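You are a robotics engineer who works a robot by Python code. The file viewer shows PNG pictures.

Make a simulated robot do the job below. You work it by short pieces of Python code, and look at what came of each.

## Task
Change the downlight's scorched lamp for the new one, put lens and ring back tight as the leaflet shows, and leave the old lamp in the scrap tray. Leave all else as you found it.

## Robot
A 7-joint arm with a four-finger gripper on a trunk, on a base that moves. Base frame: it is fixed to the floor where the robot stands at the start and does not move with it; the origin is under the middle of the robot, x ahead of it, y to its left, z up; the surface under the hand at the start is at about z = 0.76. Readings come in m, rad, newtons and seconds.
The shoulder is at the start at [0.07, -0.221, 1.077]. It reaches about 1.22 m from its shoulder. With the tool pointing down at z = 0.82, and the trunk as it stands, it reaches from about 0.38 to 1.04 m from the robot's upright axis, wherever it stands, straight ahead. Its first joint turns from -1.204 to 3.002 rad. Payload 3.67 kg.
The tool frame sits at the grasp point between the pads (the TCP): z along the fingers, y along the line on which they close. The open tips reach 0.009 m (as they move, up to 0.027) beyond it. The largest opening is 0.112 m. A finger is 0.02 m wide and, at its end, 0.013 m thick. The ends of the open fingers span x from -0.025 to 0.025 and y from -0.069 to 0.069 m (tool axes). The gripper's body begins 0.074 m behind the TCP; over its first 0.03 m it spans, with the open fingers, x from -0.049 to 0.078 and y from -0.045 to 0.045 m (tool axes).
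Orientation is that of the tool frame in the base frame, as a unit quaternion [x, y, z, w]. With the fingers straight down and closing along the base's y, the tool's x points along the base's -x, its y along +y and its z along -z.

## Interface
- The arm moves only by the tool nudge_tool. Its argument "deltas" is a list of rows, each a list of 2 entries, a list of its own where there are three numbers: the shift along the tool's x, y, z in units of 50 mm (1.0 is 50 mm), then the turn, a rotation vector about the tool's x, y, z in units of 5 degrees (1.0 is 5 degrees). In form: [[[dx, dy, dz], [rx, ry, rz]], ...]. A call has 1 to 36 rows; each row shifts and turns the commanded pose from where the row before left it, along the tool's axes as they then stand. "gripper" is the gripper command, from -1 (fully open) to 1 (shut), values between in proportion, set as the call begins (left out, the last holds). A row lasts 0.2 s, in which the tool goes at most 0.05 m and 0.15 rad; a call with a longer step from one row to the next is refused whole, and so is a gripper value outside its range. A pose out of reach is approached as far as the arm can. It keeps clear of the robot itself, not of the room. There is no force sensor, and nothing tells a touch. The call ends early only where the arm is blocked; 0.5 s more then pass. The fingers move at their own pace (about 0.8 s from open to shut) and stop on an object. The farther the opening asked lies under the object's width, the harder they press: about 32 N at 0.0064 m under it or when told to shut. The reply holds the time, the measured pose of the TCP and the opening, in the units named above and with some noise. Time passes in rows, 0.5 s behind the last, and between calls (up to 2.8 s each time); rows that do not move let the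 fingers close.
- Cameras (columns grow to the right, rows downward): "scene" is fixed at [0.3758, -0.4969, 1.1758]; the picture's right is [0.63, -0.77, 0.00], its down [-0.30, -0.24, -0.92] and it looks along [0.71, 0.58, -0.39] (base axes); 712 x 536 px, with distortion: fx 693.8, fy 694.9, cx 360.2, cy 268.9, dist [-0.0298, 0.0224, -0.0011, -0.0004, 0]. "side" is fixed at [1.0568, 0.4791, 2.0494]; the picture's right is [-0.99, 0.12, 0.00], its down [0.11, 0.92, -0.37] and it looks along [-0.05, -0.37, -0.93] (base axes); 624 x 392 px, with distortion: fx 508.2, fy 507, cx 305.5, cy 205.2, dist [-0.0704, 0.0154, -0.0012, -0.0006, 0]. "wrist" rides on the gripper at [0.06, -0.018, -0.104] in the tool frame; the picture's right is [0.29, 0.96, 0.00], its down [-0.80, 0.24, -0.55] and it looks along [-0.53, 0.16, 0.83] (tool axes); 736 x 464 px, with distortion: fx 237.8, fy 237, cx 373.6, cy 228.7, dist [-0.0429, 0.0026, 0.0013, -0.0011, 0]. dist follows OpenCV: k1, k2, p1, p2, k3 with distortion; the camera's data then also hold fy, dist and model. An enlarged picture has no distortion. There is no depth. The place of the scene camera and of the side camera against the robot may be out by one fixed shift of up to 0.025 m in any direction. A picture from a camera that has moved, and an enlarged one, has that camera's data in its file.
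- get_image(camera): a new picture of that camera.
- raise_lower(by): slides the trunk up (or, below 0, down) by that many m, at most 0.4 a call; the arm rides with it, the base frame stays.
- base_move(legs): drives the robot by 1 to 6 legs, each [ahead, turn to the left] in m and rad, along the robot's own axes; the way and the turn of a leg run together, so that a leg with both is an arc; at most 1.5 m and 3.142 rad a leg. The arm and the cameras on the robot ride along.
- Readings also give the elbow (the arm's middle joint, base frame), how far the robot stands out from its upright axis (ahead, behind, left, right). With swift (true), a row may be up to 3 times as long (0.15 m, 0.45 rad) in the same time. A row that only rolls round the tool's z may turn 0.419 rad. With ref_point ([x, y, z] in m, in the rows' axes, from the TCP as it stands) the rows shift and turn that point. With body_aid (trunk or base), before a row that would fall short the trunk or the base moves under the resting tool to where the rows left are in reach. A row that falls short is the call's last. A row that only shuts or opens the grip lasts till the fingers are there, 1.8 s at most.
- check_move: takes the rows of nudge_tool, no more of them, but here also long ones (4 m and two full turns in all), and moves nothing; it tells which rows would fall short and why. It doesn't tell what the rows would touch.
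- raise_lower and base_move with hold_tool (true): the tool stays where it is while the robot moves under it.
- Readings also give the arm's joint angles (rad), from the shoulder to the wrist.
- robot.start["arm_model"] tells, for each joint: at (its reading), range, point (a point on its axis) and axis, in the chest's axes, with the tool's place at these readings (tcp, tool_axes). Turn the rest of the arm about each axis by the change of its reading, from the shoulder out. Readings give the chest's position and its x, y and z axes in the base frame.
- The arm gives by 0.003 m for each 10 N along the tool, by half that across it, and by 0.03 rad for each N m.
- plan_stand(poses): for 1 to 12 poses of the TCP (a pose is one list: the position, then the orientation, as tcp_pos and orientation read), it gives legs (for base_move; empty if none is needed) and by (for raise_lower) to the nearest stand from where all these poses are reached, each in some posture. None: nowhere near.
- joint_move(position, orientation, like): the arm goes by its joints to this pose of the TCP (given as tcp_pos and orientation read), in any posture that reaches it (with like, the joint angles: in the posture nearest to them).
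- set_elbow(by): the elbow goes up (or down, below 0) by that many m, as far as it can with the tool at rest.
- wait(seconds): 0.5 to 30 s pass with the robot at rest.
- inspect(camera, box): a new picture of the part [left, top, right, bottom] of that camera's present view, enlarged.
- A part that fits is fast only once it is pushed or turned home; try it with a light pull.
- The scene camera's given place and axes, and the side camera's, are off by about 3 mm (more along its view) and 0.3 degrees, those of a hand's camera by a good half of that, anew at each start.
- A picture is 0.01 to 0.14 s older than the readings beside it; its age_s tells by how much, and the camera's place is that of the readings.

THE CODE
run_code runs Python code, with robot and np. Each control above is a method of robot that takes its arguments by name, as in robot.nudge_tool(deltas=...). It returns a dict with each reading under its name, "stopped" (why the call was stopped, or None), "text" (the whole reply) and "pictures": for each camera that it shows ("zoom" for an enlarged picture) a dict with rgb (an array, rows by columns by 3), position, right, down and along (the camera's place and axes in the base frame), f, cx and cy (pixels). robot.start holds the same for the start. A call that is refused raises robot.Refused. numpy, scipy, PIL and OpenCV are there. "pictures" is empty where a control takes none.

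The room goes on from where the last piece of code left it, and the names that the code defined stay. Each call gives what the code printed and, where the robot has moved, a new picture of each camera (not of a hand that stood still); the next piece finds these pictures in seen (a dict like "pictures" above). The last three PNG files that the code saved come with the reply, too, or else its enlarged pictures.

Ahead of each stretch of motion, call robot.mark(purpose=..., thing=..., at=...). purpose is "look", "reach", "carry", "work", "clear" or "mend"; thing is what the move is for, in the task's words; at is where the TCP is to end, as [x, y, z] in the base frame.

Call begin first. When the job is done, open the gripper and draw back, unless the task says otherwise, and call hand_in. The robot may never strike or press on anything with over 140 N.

Request:
begin()

```text
The code runs in /workdir/runs/start0.
clock: 0.0
tcp_pos: [0.6366, -0.0152, 1.0329]
orientation: [0.0, 1.0, 0.0, 0.0]
width: 0.112
joint angles: [2.761, -0.035, 0.398, 1.937, -0.152, -0.845, 0.485]
elbow: [0.294, -0.1901, 1.5483]
trunk travel left (down, up): [-0.525, 0.315]
robot x, y, heading: [0.0013, 0.0035, -0.004]
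stands out: [0.704, 0.28, 0.3, 0.3]
chest position: [0.0004, -0.0006, 1.0758]
chest axes: [[1.0, 0.0, -0.0002], [0.0, 1.0, 0.0002], [0.0002, -0.0002, 1.0]]
at 0 s; pictures: scene, wrist, side
```

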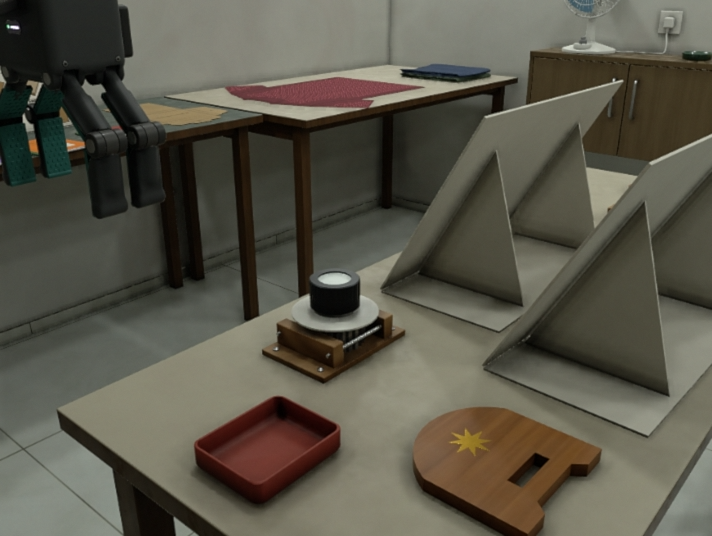

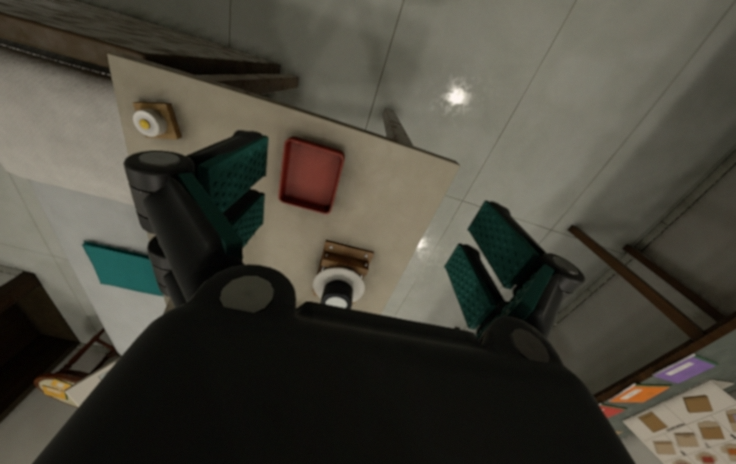

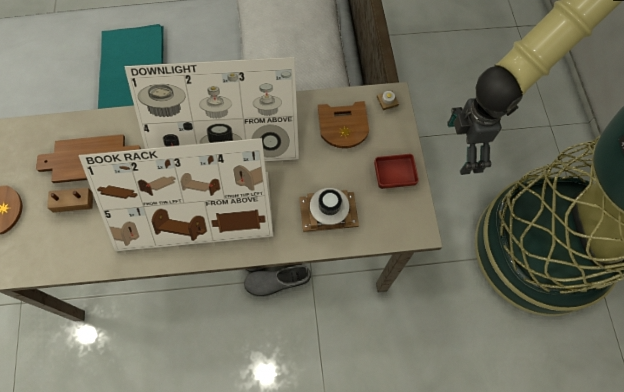

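```python
from PIL import Image
import cv2, json
def save(p,name,scale=1):
    im=Image.fromarray(np.asarray(p['rgb']).astype(np.uint8))
    if scale!=1: im=im.resize((int(im.width*scale),int(im.height*scale)),Image.LANCZOS)
    im.save(name)
print(robot.start.keys())
for k,v in robot.start['pictures'].items():
    print(k,{a:b for a,b in v.items() if a!='rgb'})
print(robot.start['arm_model'])
r=robot.inspect(camera='side',box=[118,50,308,170]); save(r['pictures']['zoom'],'a.png'); print(r['text'])
r=robot.inspect(camera='side',box=[290,170,375,245]); save(r['pictures']['zoom'],'b.png')
r=robot.inspect(camera='scene',box=[255,255,415,390]); save(r['pictures']['zoom'],'c.png')
```

```text
dict_keys(['stopped', 'text', 'clock', 'tcp_pos', 'orientation', 'width', 'joint angles', 'elbow', 'trunk travel left (down, up)', 'robot x, y, heading', 'stands out', 'chest position', 'chest axes', 'pictures', 'arm_model'])
scene {'position': array([ 0.3758, -0.4969,  1.1758]), 'right': array([ 0.633 , -0.7741,  0.    ]), 'down': array([-0.2993, -0.2448, -0.9222]), 'along': array([ 0.7139,  0.5838, -0.3867]), 'f': 693.8, 'cx': 360.2, 'cy': 268.9, 'fy': 694.9, 'dist': array([-0.0298,  0.0224, -0.0011, -0.0004,  0.    ]), 'model': 'radial', 'age_s': 0.045}
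wrist {'position': array([ 0.5754, -0.0318,  1.1376]), 'right': array([-0.2894,  0.9572,  0.0012]), 'down': array([0.7967, 0.2402, 0.5545]), 'along': array([ 0.5306,  0.1614, -0.8321]), 'f': 237.8, 'cx': 373.6, 'cy': 228.7, 'fy': 237.0, 'dist': array([-0.0429,  0.0026,  0.0013, -0.0011,  0.    ]), 'model': 'radial', 'age_s': 0.042}
side {'position': array([1.0568, 0.4791, 2.0494]), 'right': array([-0.9926,  0.1211,  0.    ]), 'down': array([ 0.1124,  0.9213, -0.3723]), 'along': array([-0.0451, -0.3695, -0.9281]), 'f': 508.2, 'cx': 305.5, 'cy': 205.2, 'fy': 507.0, 'dist': array([-0.0704,  0.0154, -0.0012, -0.0006,  0.    ]), 'model': 'radial', 'age_s': 0.028}
{'at': [2.76129, -0.0356, 0.39863, 1.93679, -0.15237, -0.84526, 0.48538], 'range': [[-1.15192, 2.96706], [-0.40143, 2.56563], [-2.56563, 2.56563], [0.03491, 2.51327], [-2.86234, 2.86234], [-2.00713, 2.00713], [-3.00197, 3.00197]], 'point': [[0.0698, -0.136, 0.0001], [0.0698, -0.2213, 0.0001], [0.1277, -0.2157, 0.1449], [0.2937, -0.1885, 0.4697], [0.4192, -0.1285, 0.3949], [0.6351, -0.0145, 0.1784], [0.6352, -0.0145, 0.1234]], 'axis': [[0.0, -1.0, 0.0002], [0.9286, -0.0001, -0.371], [0.3708, 0.0358, 0.928], [-0.3726, 0.921, 0.1134], [0.6617, 0.3493, -0.6634], [0.467, -0.8843, 0.0002], [0.0002, -0.0001, -1.0]], 'slides': [False, False, False, False, False, False, False], 'tcp': [0.6352, -0.0145, -0.0431], 'tool_axes': [[-1.0, -0.0005, -0.0002], [-0.0005, 1.0, -0.0001], [0.0002, -0.0001, -1.0]]}
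3.17 times; it has an f, cx and cy of its own
at 0 s; pictures: a.png, b.png, c.png
```

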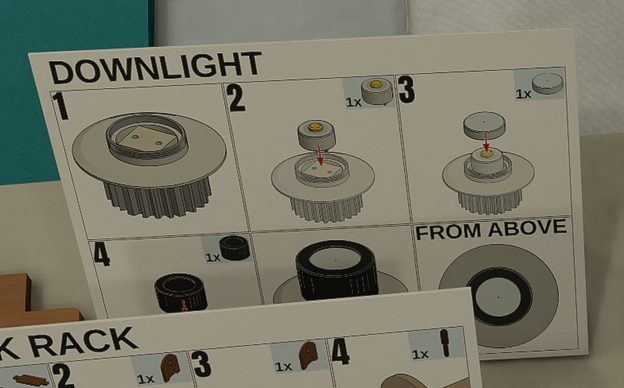

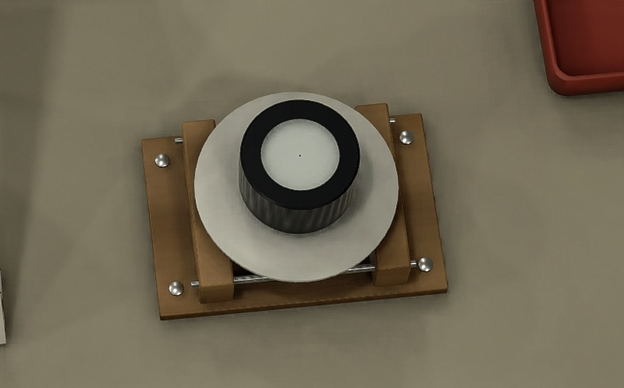

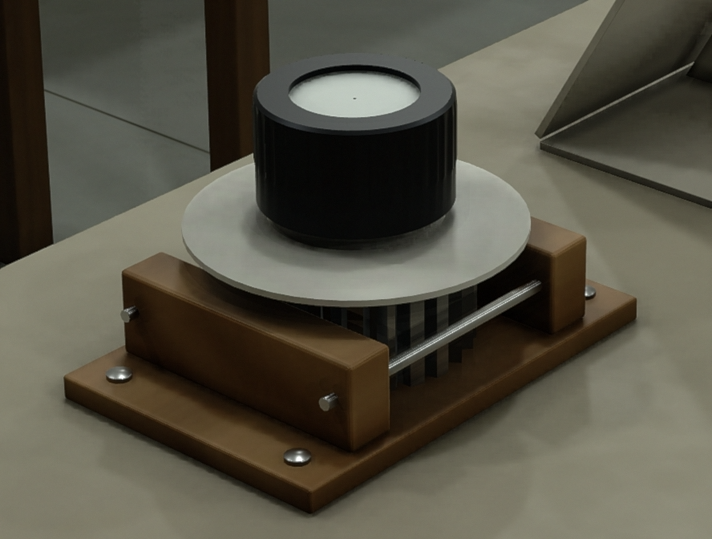

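```python
r=robot.inspect(camera='side',box=[132,72,202,122]); save(r['pictures']['zoom'],'a.png',1.5); print(r['text'])
r=robot.inspect(camera='side',box=[185,68,255,122]); save(r['pictures']['zoom'],'b.png',1.5)
r=robot.inspect(camera='side',box=[235,66,305,122]); save(r['pictures']['zoom'],'c.png',1.5)
```

```text
7.58 times; it has an f, cx and cy of its own
at 0 s; pictures: a.png, b.png, c.png
```

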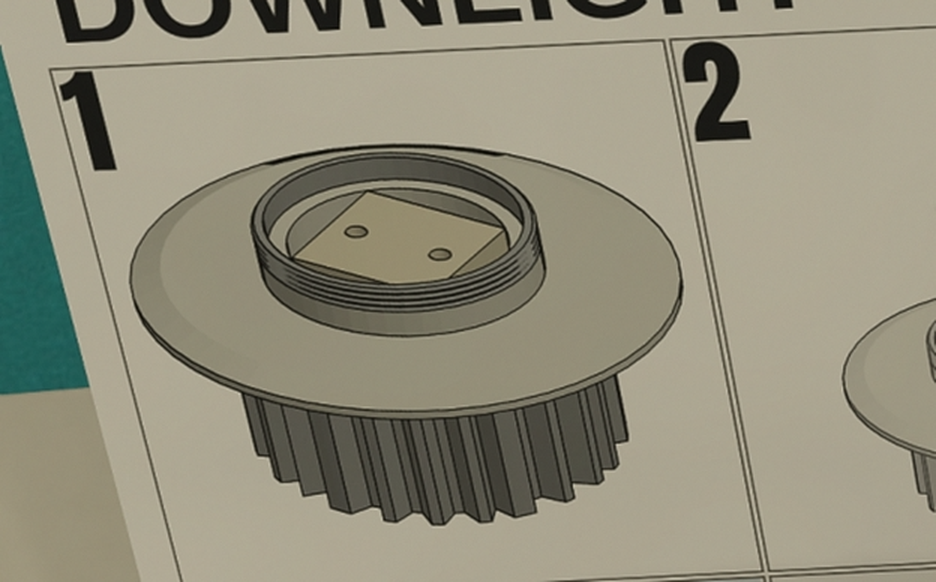

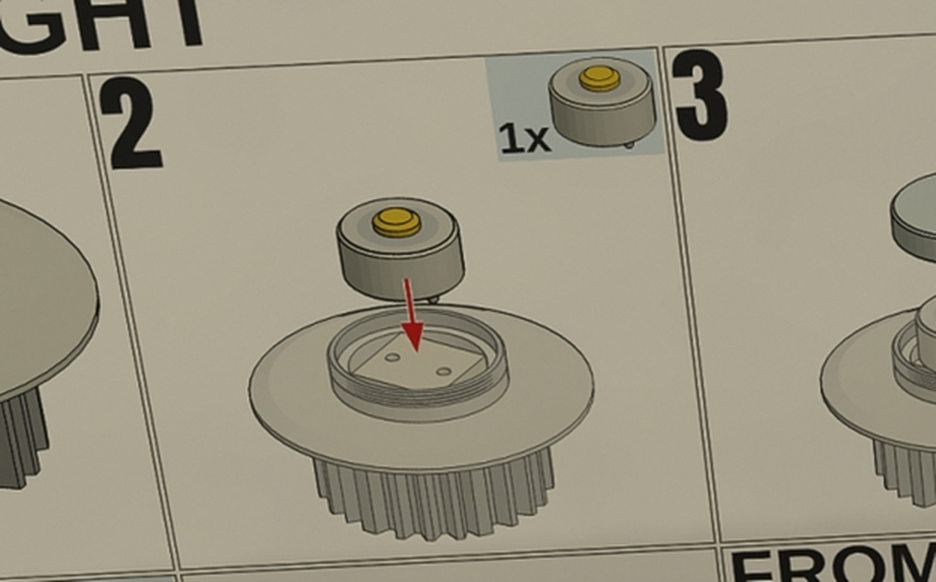

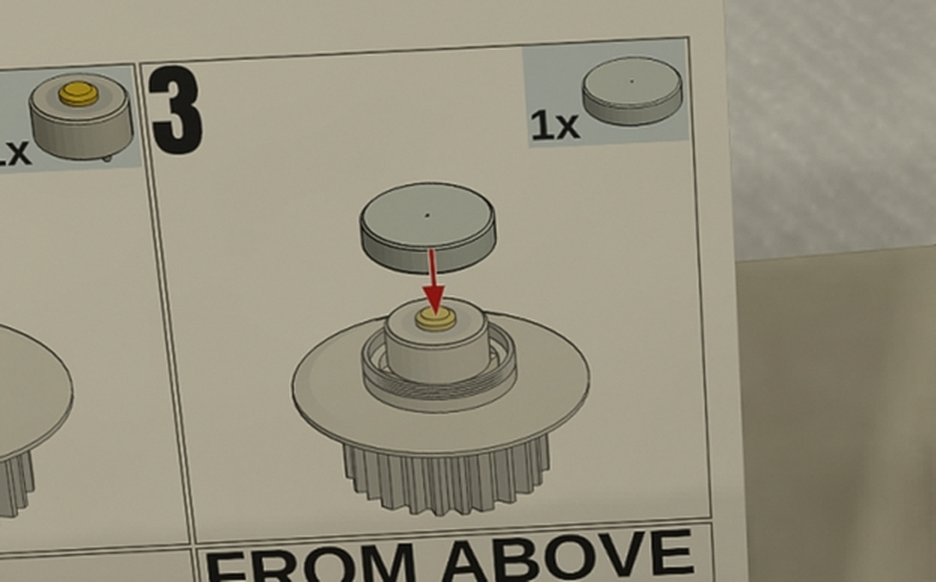

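```python
r=robot.inspect(camera='side',box=[140,115,240,165]); save(r['pictures']['zoom'],'a.png',1.5); print(r['text'])
r=robot.inspect(camera='side',box=[215,112,305,168]); save(r['pictures']['zoom'],'b.png',1.5)
r=robot.inspect(camera='side',box=[358,80,418,120]); save(r['pictures']['zoom'],'c.png',1.5)
```

```text
6.16 times; it has an f, cx and cy of its own
at 0 s; pictures: a.png, b.png, c.png
```

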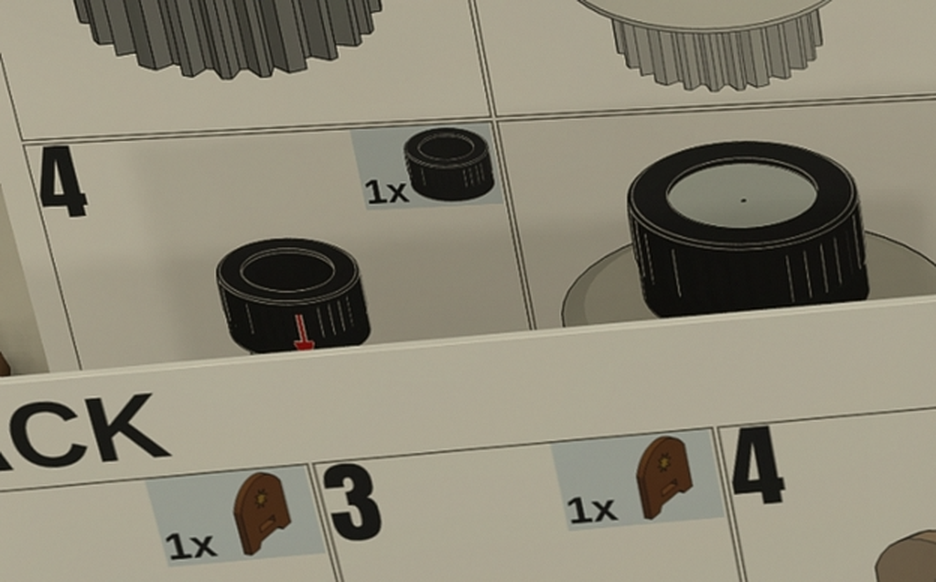

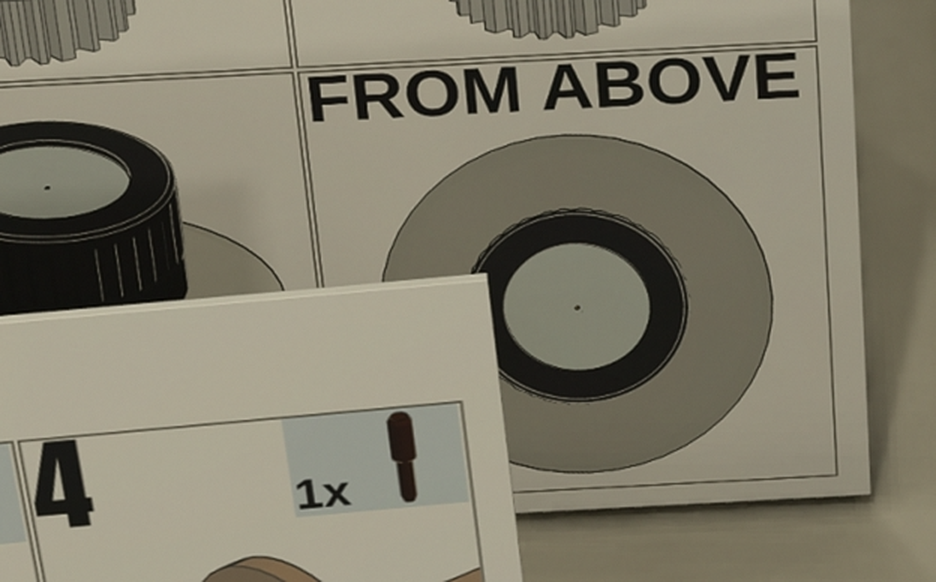

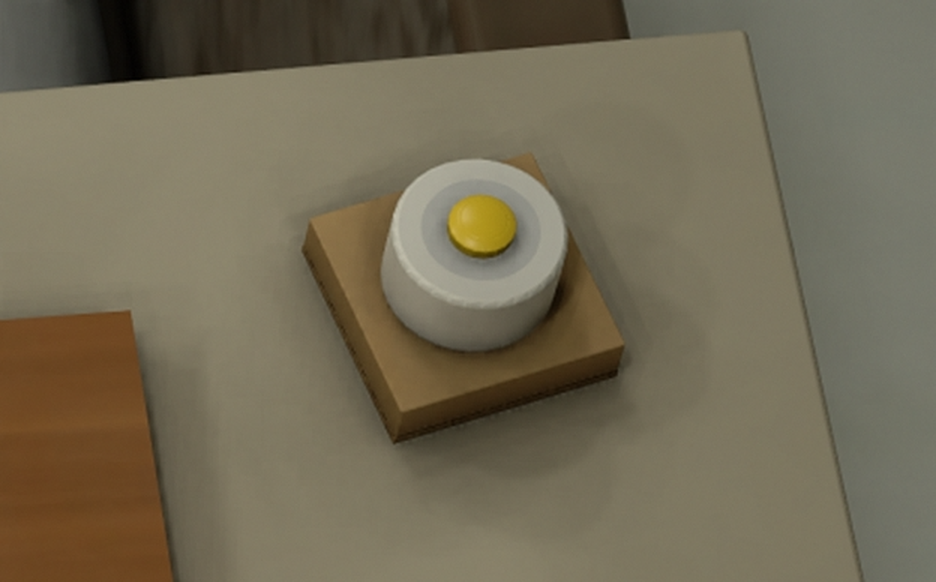

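```python
from scipy.spatial.transform import Rotation as Rot
from scipy.optimize import least_squares
def ray(p,u,v):
    fx=p['f']; fy=p.get('fy',fx)
    if p.get('dist') is not None and np.any(np.asarray(p.get('dist'))!=0):
        K=np.array([[fx,0,p['cx']],[0,fy,p['cy']],[0,0,1.]])
        x,y=cv2.undistortPointsIter(np.array([[[u,v]]],float),K,np.asarray(p['dist'],float),None,None,(3,100,1e-10))[0,0]
    else:
        x=(u-p['cx'])/fx; y=(v-p['cy'])/fy
    d=np.asarray(p['along'])+x*np.asarray(p['right'])+y*np.asarray(p['down'])
    return np.asarray(p['position'],float),d/np.linalg.norm(d)
def proj(p,X):
    X=np.atleast_2d(X)-np.asarray(p['position'])
    z=X@np.asarray(p['along']); x=X@np.asarray(p['right'])/z; y=X@np.asarray(p['down'])/z
    if p.get('dist') is not None:
        k1,k2,p1,p2,k3=p['dist']; r2=x*x+y*y; f=1+k1*r2+k2*r2*r2+k3*r2**3
        x,y=x*f+2*p1*x*y+p2*(r2+2*x*x), y*f+p1*(r2+2*y*y)+2*p2*x*y
    return np.stack([p['cx']+p['f']*x,p['cy']+p.get('fy',p['f'])*y],1)
def onz(p,u,v,z):
    o,d=ray(p,u,v); return o+d*(z-o[2])/d[2]
def tri(rays):
    A=np.zeros((3,3));b=np.zeros(3)
    for o,d in rays:
        M=np.eye(3)-np.outer(d,d);A+=M;b+=M@o
    X=np.linalg.solve(A,b)
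    return X,[float(np.linalg.norm(np.cross(X-o,d))) for o,d in rays]
def zoom(cam,box,name=None,scale=1):
    p=robot.inspect(camera=cam,box=[int(round(b)) for b in box])['pictures']['zoom']
    if name: save(p,name,scale)
    return p
def meta(p): return {a:b for a,b in p.items() if a!='rgb'}
np.set_printoptions(precision=4,suppress=True)
Zs=zoom('side',[290,170,375,245],'a.png'); print(meta(Zs),Zs['rgb'].shape)
Zc=zoom('scene',[255,255,415,390],'b.png'); print(meta(Zc),Zc['rgb'].shape)
Zw=zoom('wrist',[290,225,400,325],'c.png'); print(meta(Zw),Zw['rgb'].shape)
```

```text
{'position': array([1.0568, 0.4791, 2.0494]), 'right': array([-0.9926,  0.1211,  0.    ]), 'down': array([ 0.1124,  0.9213, -0.3723]), 'along': array([-0.0451, -0.3695, -0.9281]), 'f': 2620.6, 'cx': 172.3, 'cy': 182.0, 'age_s': 0.028} (388, 624, 3)
{'position': array([ 0.3758, -0.4969,  1.1758]), 'right': array([ 0.633 , -0.7741,  0.    ]), 'down': array([-0.2993, -0.2448, -0.9222]), 'along': array([ 0.7139,  0.5838, -0.3867]), 'f': 2769.0, 'cx': 456.6, 'cy': 55.1, 'age_s': 0.045} (539, 712, 3)
{'position': array([ 0.5754, -0.0318,  1.1376]), 'right': array([-0.2894,  0.9572,  0.0012]), 'down': array([0.7967, 0.2402, 0.5545]), 'along': array([ 0.5306,  0.1614, -0.8321]), 'f': 1081.5, 'cx': 499.3, 'cy': 16.9, 'age_s': 0.042} (461, 736, 3)
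at 0 s; pictures: a.png, b.png, c.png
```

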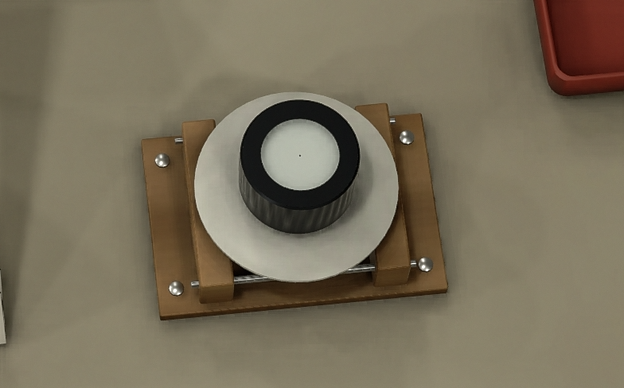

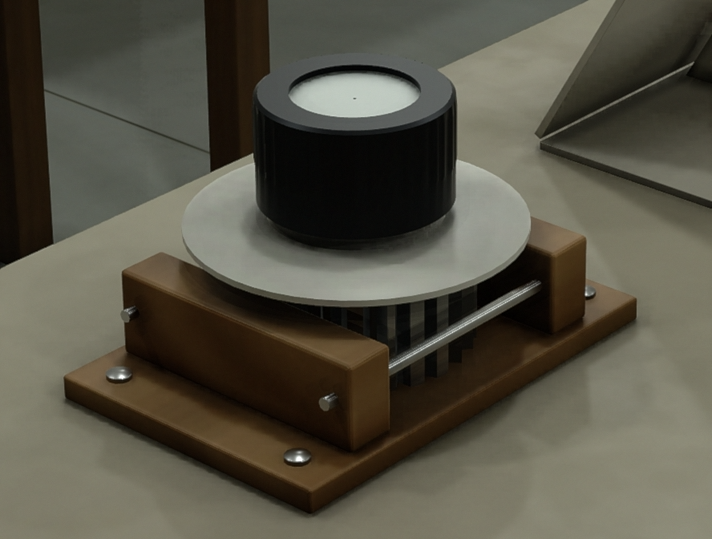

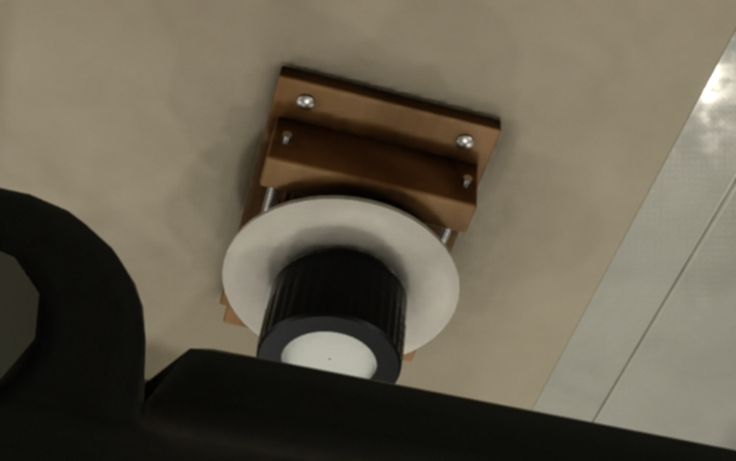

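```python
pts={'dot':((299.7,155.5),(354.5,98),(329.5,358)),
     'sA':((406.5,137),(297,456),(305,101.5)),
     'sB':((425,264.5),(119,374.5),(465,142))}
for k,(a,b,c) in pts.items():
    X,e=tri([ray(Zs,*a),ray(Zc,*b)]); o,d=ray(Zw,*c)
    off=(o+d*np.dot(X-o,d))-X
    print(k,X,e,'wrist ray offset',off,d)
S=robot.start['pictures']
# tray corners and table corner
Ts=zoom('side',[360,140,450,260],'a.png',2)
Tc=zoom('scene',[40,380,360,536],'b.png',1.5)
Tw=zoom('wrist',[260,120,470,230],'c.png',1.5)
```

```text
dot [ 0.9334 -0.0037  0.8505] [0.0011755340388432758, 0.0011755340388435384] wrist ray offset [0.0006 0.0096 0.0021] [ 0.7803  0.0819 -0.62  ]
sA [ 0.8679 -0.0385  0.7731] [0.0013351753695692334, 0.0013351753695692902] wrist ray offset [0.0032 0.0105 0.0027] [ 0.6329  0.0081 -0.7742]
sB [0.8692 0.0335 0.7729] [0.0014860964939006603, 0.0014860964939007514] wrist ray offset [0.0028 0.0093 0.0042] [ 0.6274  0.1577 -0.7625]
at 0 s; pictures: a.png, b.png, c.png
```

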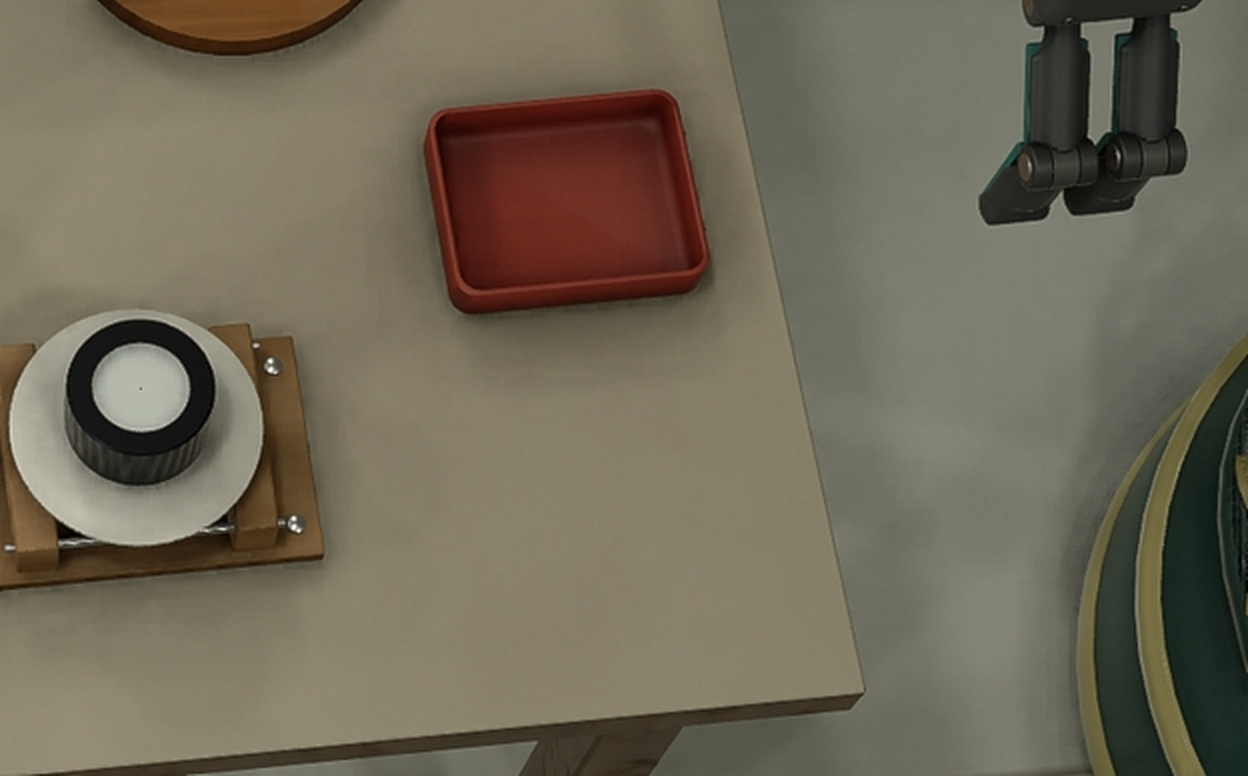

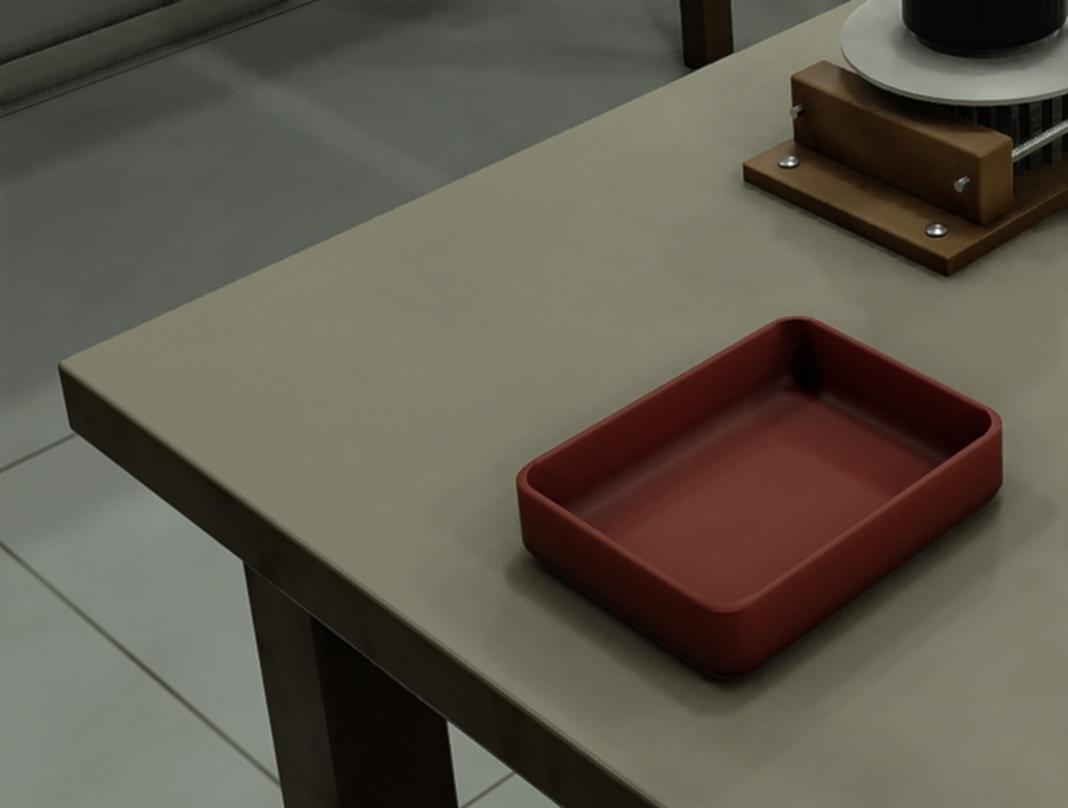

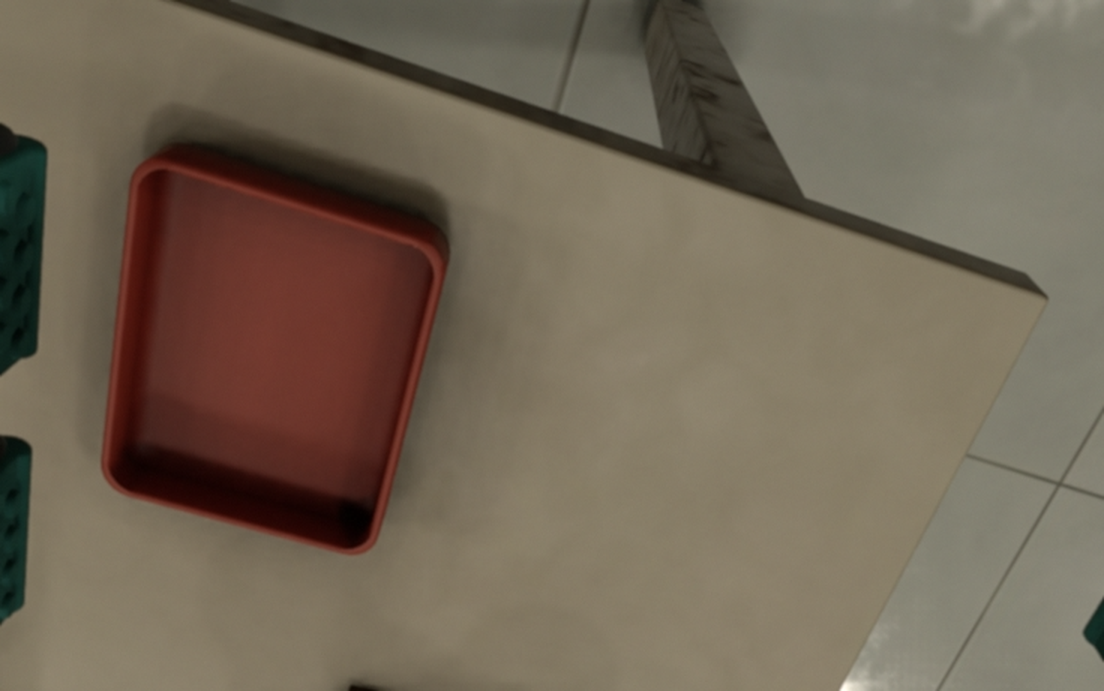

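```python
X,e=tri([ray(Ts,863/2,692/2),ray(Tc,59/1.5,365/1.5)]); o,d=ray(Tw,1047/1.5,297/1.5); print('corner',X,e,(o+d*np.dot(X-o,d))-X,d)
Gs=zoom('side',[430,85,530,185],'a.png',2)
Gc=zoom('scene',[0,30,200,230],'b.png',1.6)
Gw=zoom('wrist',[110,100,610,360],'c.png',1.6)
```

```text
corner [0.6469 0.1306 0.7623] [0.0019754286357929625, 0.001975428635793111] [0.0072 0.0067 0.0046] [ 0.1897  0.4075 -0.8933]
at 0 s; pictures: a.png, b.png, c.png
```

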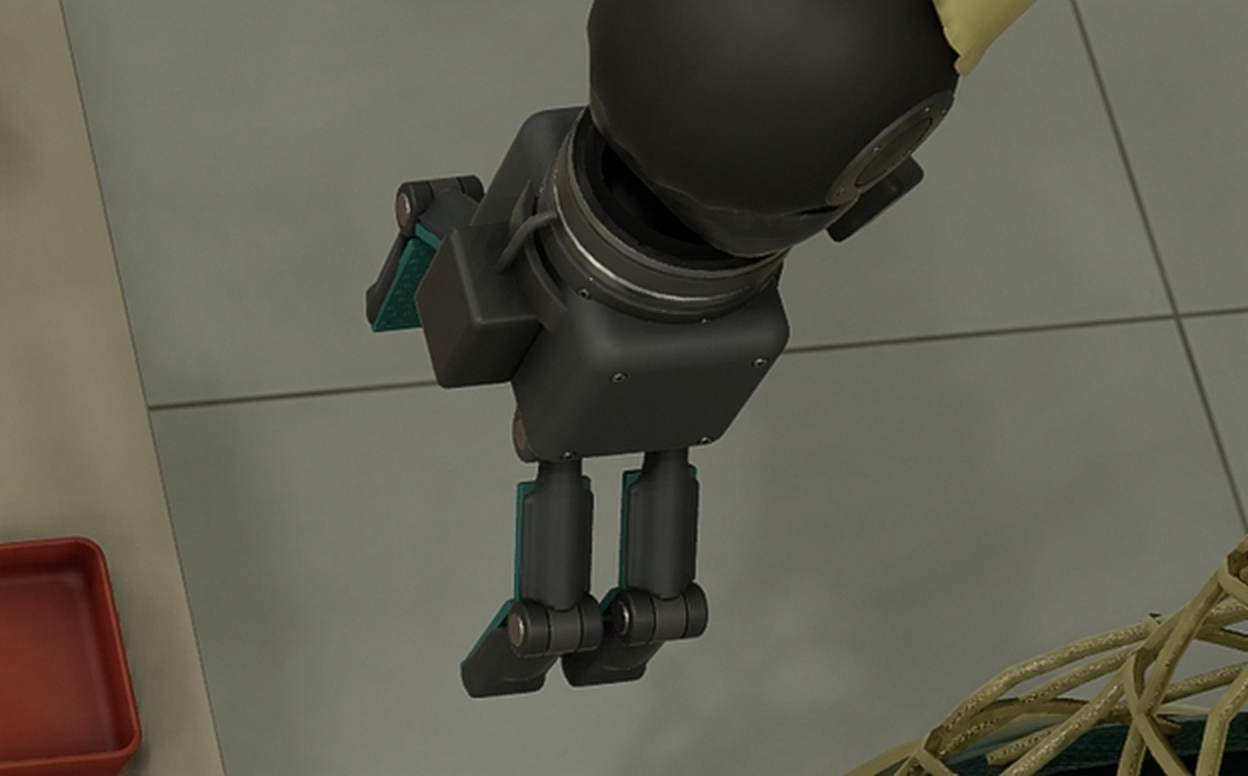

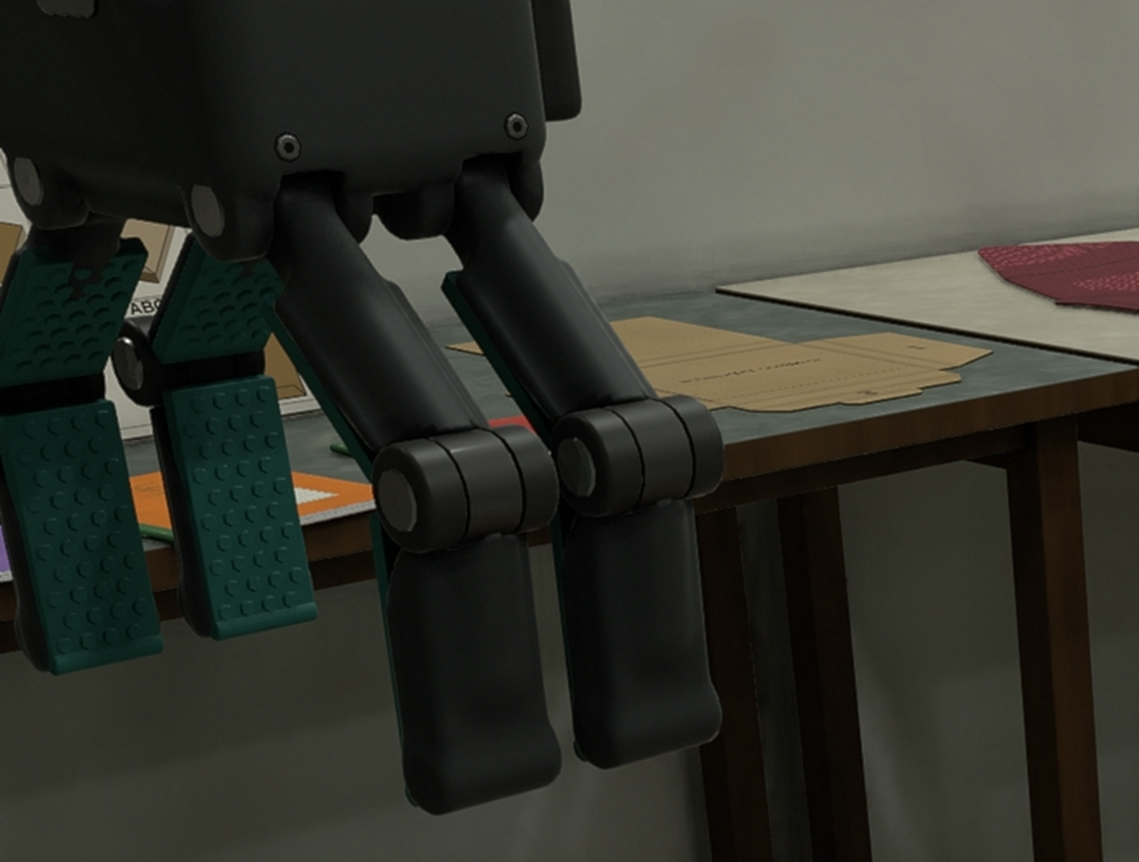

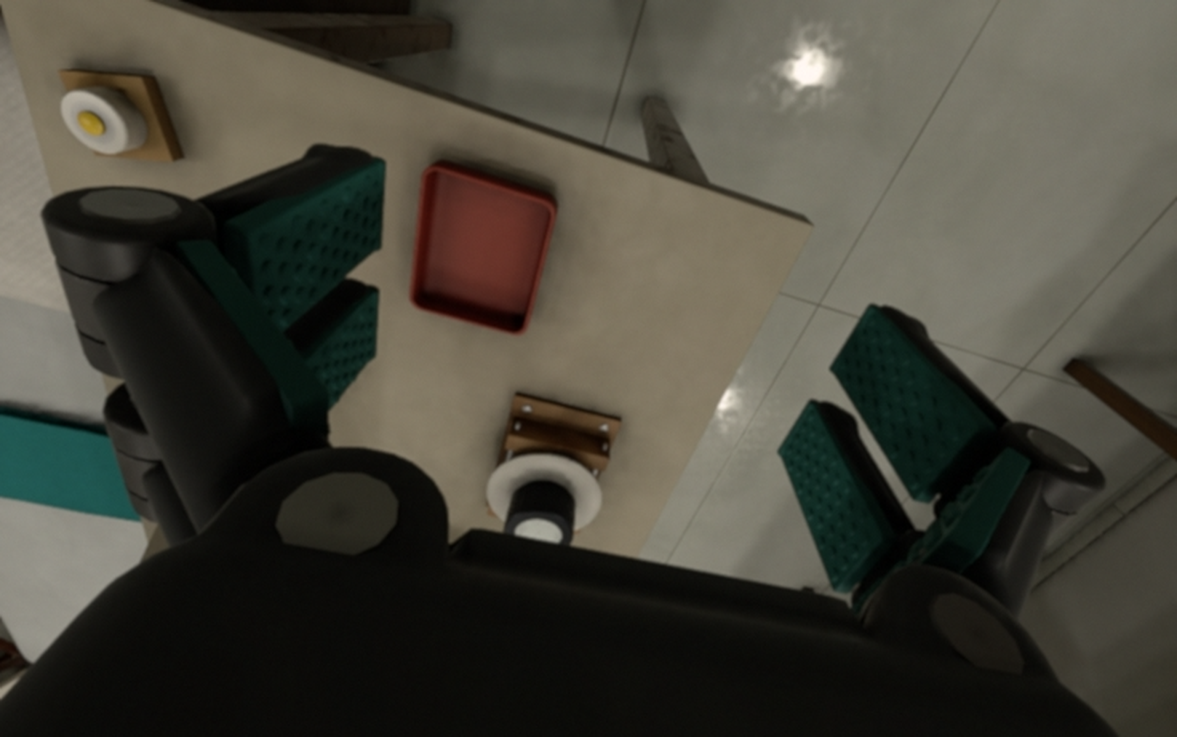

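```python
def pose(r): return np.array(r['tcp_pos'],float),Rot.from_quat(r['orientation'])
p0,R0=pose(robot.start)
def T2W(v,p=p0,R=R0): return p+R.apply(v)
tips=np.array([[x,0.056,0.009] for x in (0.025,0.005,-0.005,-0.025)])
print('scene pred',proj(Gc,T2W(tips))*1.6)
print('wrist pred +y',proj(Gw,T2W(tips))*1.6)
tipsm=tips*[1,-1,1]
print('wrist pred -y',proj(Gw,T2W(tipsm))*1.6)
print('side pred -y',proj(Gs,T2W(tipsm))*2)
print('side pred +y',proj(Gs,T2W(tips+[0,0.013,0]))*2)
F1=zoom('scene',[0,130,80,195],'a.png',1.5)
F2=zoom('wrist',[430,190,600,340],'b.png',1.5)
F3=zoom('wrist',[115,120,285,320],'c.png',1.5)
```

```text
scene pred [[ 91.1975 686.8051]
 [196.7461 663.5249]
 [247.5107 652.3281]
 [345.2693 630.766 ]]
wrist pred +y [[867.1179 297.1458]
 [825.6465 363.9888]
 [807.2442 393.6493]
 [774.2922 446.7606]]
wrist pred -y [[385.2497 154.0566]
 [380.7385 243.994 ]
 [378.774  283.1609]
 [375.3116 352.1884]]
side pred -y [[513.4283 354.5686]
 [449.0025 361.5285]
 [416.7524 365.0125]
 [352.178  371.9885]]
side pred +y [[615.7941 725.4301]
 [548.8123 732.9716]
 [515.2813 736.7468]
 [448.1386 744.3063]]
at 0 s; pictures: a.png, b.png, c.png
```

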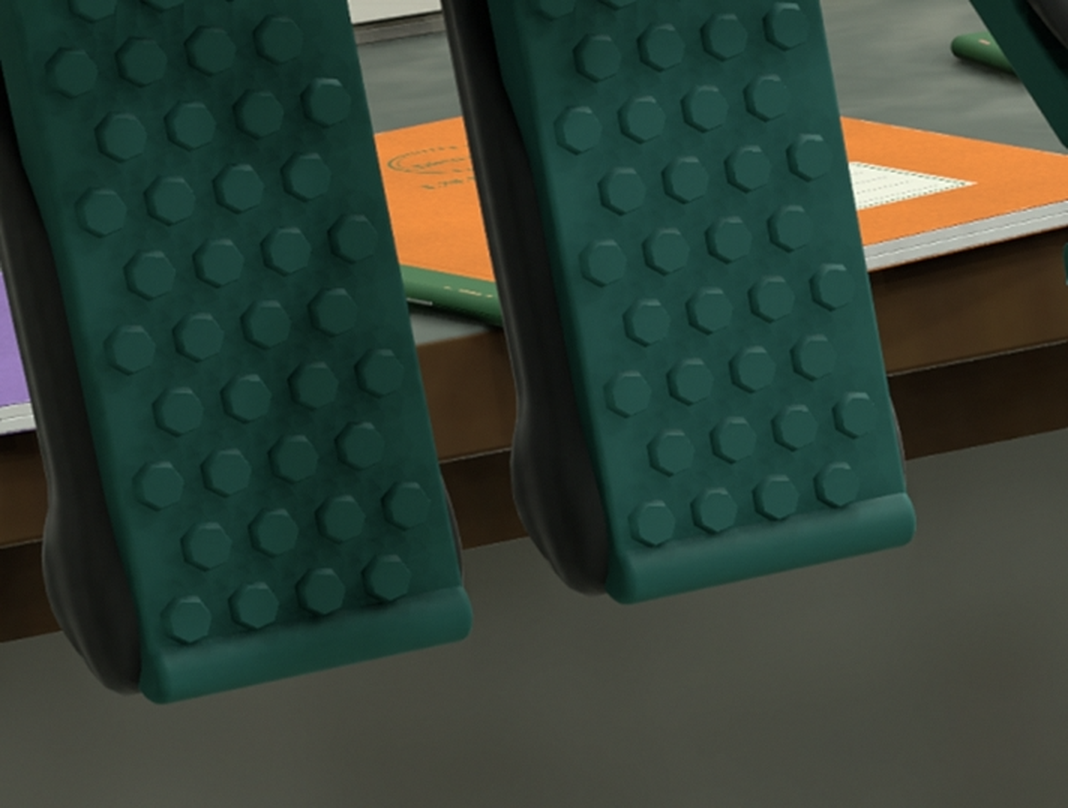

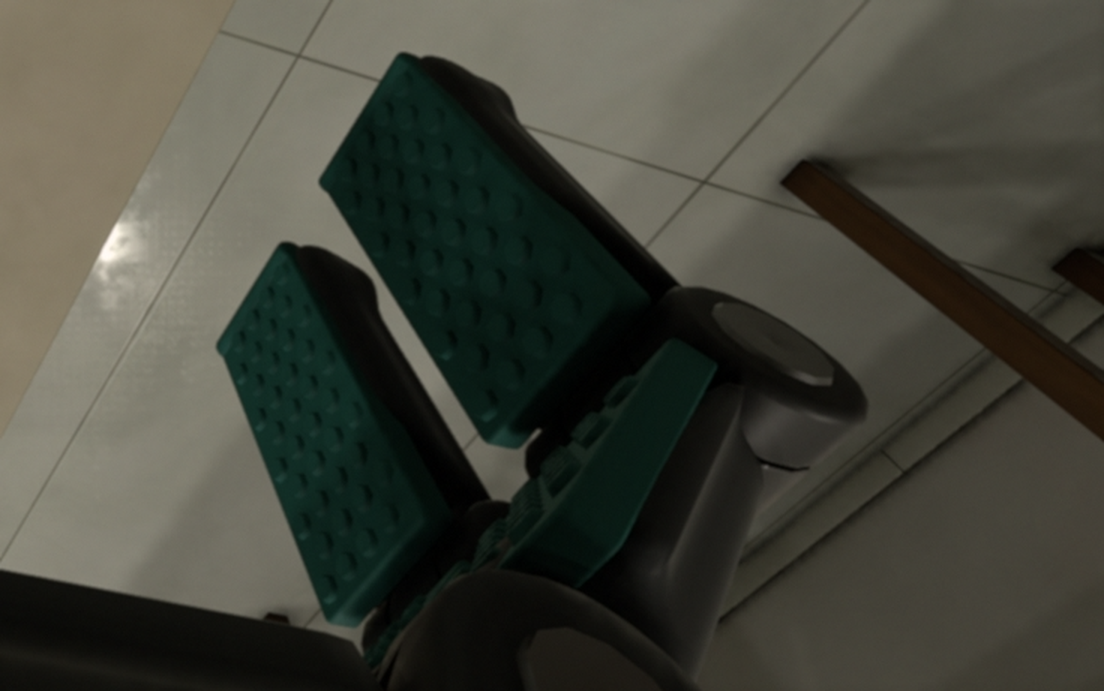

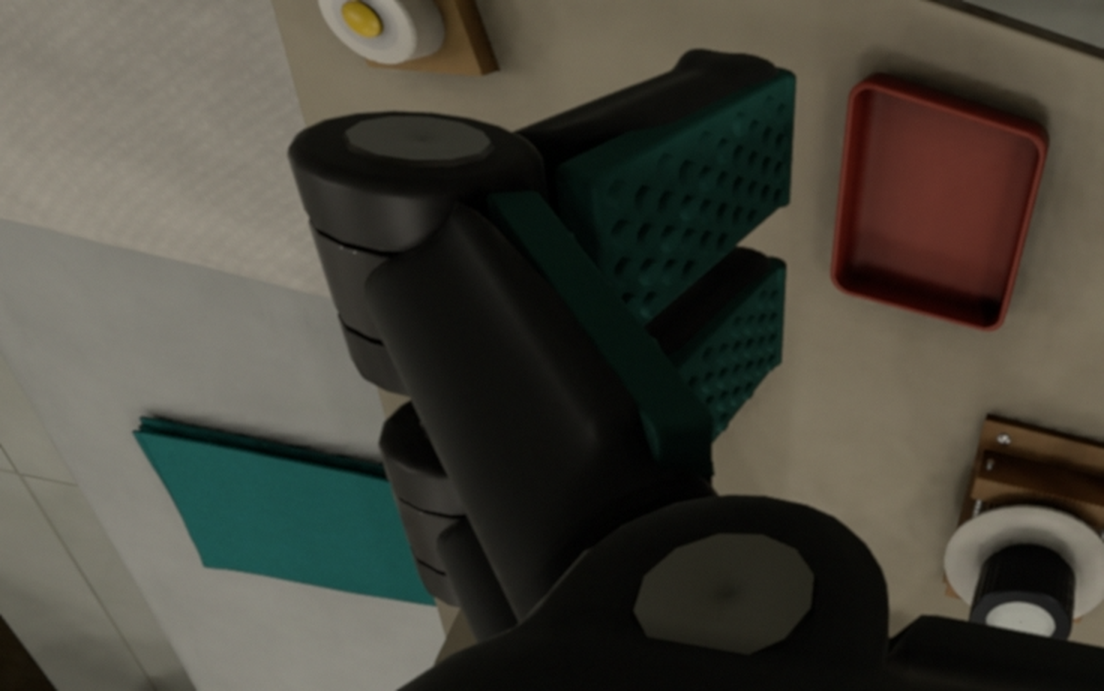

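```python
OBS=[]  # (cam, meta, name or ('tool',worldpoint), u, v, sigma_px)
def add(cam,p,pt,u,v,s=1.0,sig=1.0): OBS.append((cam,meta(p),pt,u/s,v/s,sig))
for k,(a,b,c) in pts.items():
    add('side',Zs,k,*a,sig=0.7); add('scene',Zc,k,*b,sig=0.7); add('wrist',Zw,k,*c,sig=0.8)
add('side',Ts,'corner',863,692,2,1.5); add('scene',Tc,'corner',59,365,1.5,1.2); add('wrist',Tw,'corner',1047,297,1.5,1.2)
tipz=np.array([[x,0.056,0.008] for x in (0.025,0.005,-0.005,-0.025)])
for t,uv in zip(tipz,[(160,692),(470,628),(628,592),(915,532)]): add('scene',F1,T2W(t),*uv,1.5,8)
for t,uv in zip(tipz,[(402,53),(319,182),(282,243),(217,346)]): add('wrist',F2,T2W(t),*uv,1.5,4)
for t,uv in zip(tipz*[1,-1,1],[(795,76),(790,204),(785,262),(781,363)]): add('wrist',F3,T2W(t),*uv,1.5,4)
add('side',Gs,T2W(np.array([-0.025,-0.056,0.008])),374,331,2,2)
CAL={'scene':np.zeros(6),'side':np.zeros(6),'wrist':np.zeros(6)}
def corr(cam,p,c=None):
    c=CAL[cam] if c is None else c
    q=dict(p); M=np.stack([p['right'],p['down'],p['along']],1)
    U,_,Vt=np.linalg.svd(M); M=U@Vt
    q['position']=np.asarray(p['position'])+(M@c[:3] if cam=='wrist' else c[:3])
    M2=M@Rot.from_rotvec(c[3:]).as_matrix()
    q['right'],q['down'],q['along']=M2.T
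    return q
def BA(verbose=True):
    global PT
    names=sorted({o[2] for o in OBS if isinstance(o[2],str)})
    X0=[tri([ray(o[1],o[3],o[4]) for o in OBS if isinstance(o[2],str) and o[2]==n])[0] for n in names]
    def unpack(x):
        sh=x[:3]; cs={'scene':np.r_[x[3:6]+sh,x[6:9]],'side':np.r_[x[9:12]+sh,x[12:15]],'wrist':x[15:21]}
        return cs,dict(zip(names,x[21:].reshape(-1,3)))
    def res(x):
        cs,P=unpack(x); out=[x[:3]/0.015,x[3:6]/0.003,x[6:9]/0.004,x[9:12]/0.003,x[12:15]/0.004,x[15:18]/0.0015,x[18:21]/0.0025]
        for cam,m,pt,u,v,s in OBS:
            X=P[pt] if isinstance(pt,str) else pt
            out.append((proj(corr(cam,m,cs[cam]),X)[0]-[u,v])/s)
        return np.concatenate(out)
    s=least_squares(res,np.r_[np.zeros(21),np.ravel(X0)],x_scale=1e-3)
    cs,PT=unpack(s.x); CAL.update(cs)
    if verbose:
        print('shift',s.x[:3]);print(cs);print(PT);print(np.round(s.fun[21:],1))
BA()
Ls=zoom('side',[358,80,418,120],'a.png',1.5)
Lw=zoom('wrist',[120,90,195,150],'b.png',1.5)
```

```text
shift [ 0.0093  0.0102 -0.0054]
{'scene': array([ 0.0099,  0.0107, -0.0065,  0.0012,  0.001 , -0.0004]), 'side': array([ 0.0091,  0.0102, -0.0046, -0.0002,  0.0015, -0.0007]), 'wrist': array([-0.0004, -0.0008,  0.    ,  0.0008, -0.0007, -0.0004])}
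{'corner': array([0.6553, 0.1402, 0.7578]), 'dot': array([0.9415, 0.0058, 0.8457]), 'sA': array([ 0.8759, -0.0289,  0.7686]), 'sB': array([0.8775, 0.0432, 0.7683])}
[-0.  -0.2 -0.2  0.3  0.1  0.5  0.1 -0.1  0.   0.1  0.1  0.3 -0.1  0.4
  0.2 -0.5 -0.2 -1.   0.3 -0.1  0.   0.1  0.   0.2 -0.3  0.2  0.2 -0.1
 -0.3  0.1  0.2 -0.1 -0.  -0.3 -0.1  0.3 -0.1 -0.1 -0.3  0.3  0.2 -0.6
 -0.1  0.2  0.2  0.1  0.   0.2 -0.2 -0.1]
at 0 s; pictures: a.png, b.png
```

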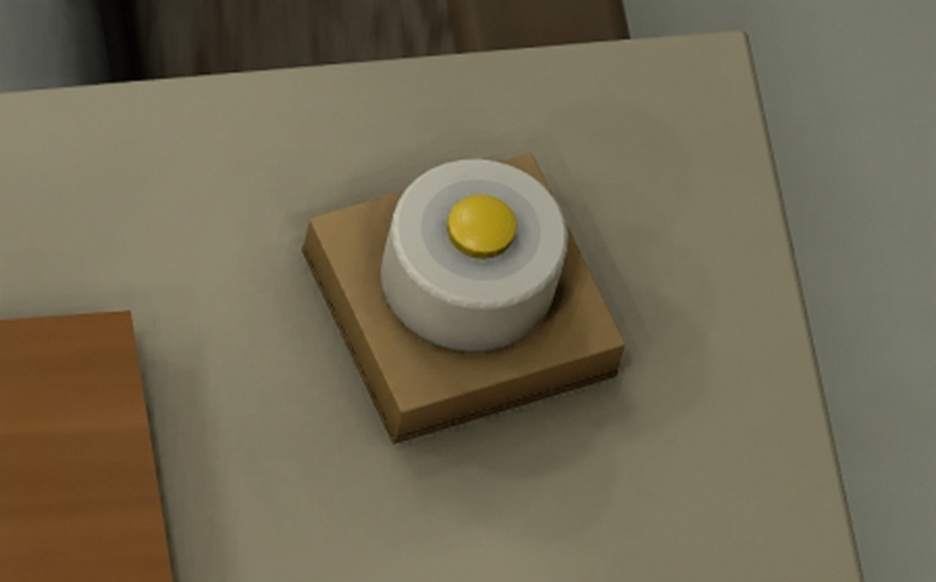

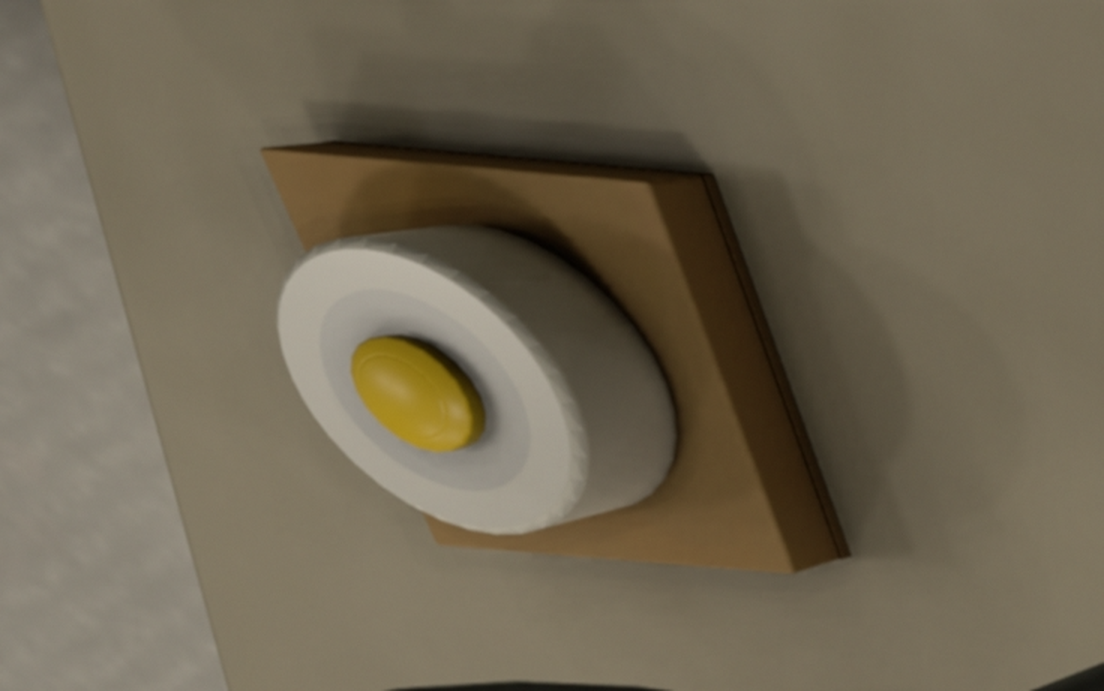

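```python
for n,a,b in [('bA',(532,153),(262,150)),('bB',(625,345),(650,183)),('bC',(403,411),(794,572)),('bD',(309,220),(440,544)),('bBlow',(617,376),(712,174)),('bClow',(395,442),(850,555)),('lampc',(480,229),(424,390))]:
    add('side',Ls,n,*a,1.5,1.5); add('wrist',Lw,n,*b,1.5,2)
BA()
def circ(c,r,n=180):
    t=np.linspace(0,2*np.pi,n); return np.asarray(c)+r*np.stack([np.cos(t),np.sin(t),0*t],1)
def overlay(cam,p,curves,name,scale=2):
    im=cv2.resize(np.ascontiguousarray(p['rgb']).astype(np.uint8),None,fx=scale,fy=scale,interpolation=cv2.INTER_CUBIC)
    q=corr(cam,p)
    for C in curves:
        for u,v in (proj(q,C)+0.5)*scale-0.5:
            if abs(u)<1e4 and abs(v)<1e4: cv2.circle(im,(int(round(u)),int(round(v))),1,(255,0,255),-1)
    Image.fromarray(im).save(name)
c=PT['dot'][:2]
cur=[circ([*c,0.848],0.0285,60),circ([*c,0.848],0.0190,60),circ([*c,0.815],0.0295,60),circ([*c,0.8095],0.052,60)]
overlay('scene',Zc,cur,'a.png');overlay('side',Zs,cur,'b.png')
c2=PT['lampc']
overlay('wrist',Lw,[circ(c2,0.019,60),circ([*c2[:2],PT['bB'][2]],0.019,60)],'c.png',1.5)
```

```text
shift [ 0.0092  0.0099 -0.0053]
{'scene': array([ 0.0098,  0.0104, -0.0063,  0.0011,  0.0009, -0.0004]), 'side': array([ 0.009 ,  0.0097, -0.0045, -0.0006,  0.0013, -0.0006]), 'wrist': array([-0.0004, -0.0008, -0.    ,  0.0009, -0.0009, -0.0004])}
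{'bA': array([ 0.6994, -0.3531,  0.7712]), 'bB': array([ 0.6889, -0.3051,  0.7709]), 'bBlow': array([ 0.6887, -0.305 ,  0.7599]), 'bC': array([ 0.7371, -0.2948,  0.7712]), 'bClow': array([ 0.7371, -0.2946,  0.7598]), 'bD': array([ 0.748 , -0.3432,  0.7703]), 'corner': array([0.6553, 0.1402, 0.7577]), 'dot': array([0.9416, 0.0058, 0.8456]), 'lampc': array([ 0.7183, -0.3248,  0.7889]), 'sA': array([ 0.8761, -0.0289,  0.7684]), 'sB': array([0.8776, 0.0432, 0.7682])}
[-0.1 -0.2 -0.2  0.3  0.   0.5  0.1 -0.2  0.   0.2  0.2  0.3 -0.1  0.4
  0.2 -0.5 -0.2 -1.   0.4 -0.1  0.1  0.1  0.   0.2 -0.3  0.1  0.2 -0.2
 -0.3  0.1  0.2 -0.1 -0.1 -0.3 -0.1  0.3 -0.1 -0.1 -0.3  0.2  0.2 -0.6
 -0.1  0.2  0.3  0.1  0.1  0.2 -0.1 -0.2 -0.   0.3 -0.1 -0.  -0.   0.
 -0.  -0.  -0.   0.2 -0.1  0.   0.  -0.1  0.   0.   0.  -0.3  0.2  0.
 -0.   0.2 -0.1  0.   0.  -0.2  0.1  0. ]
at 0 s; pictures: a.png, b.png, c.png
```

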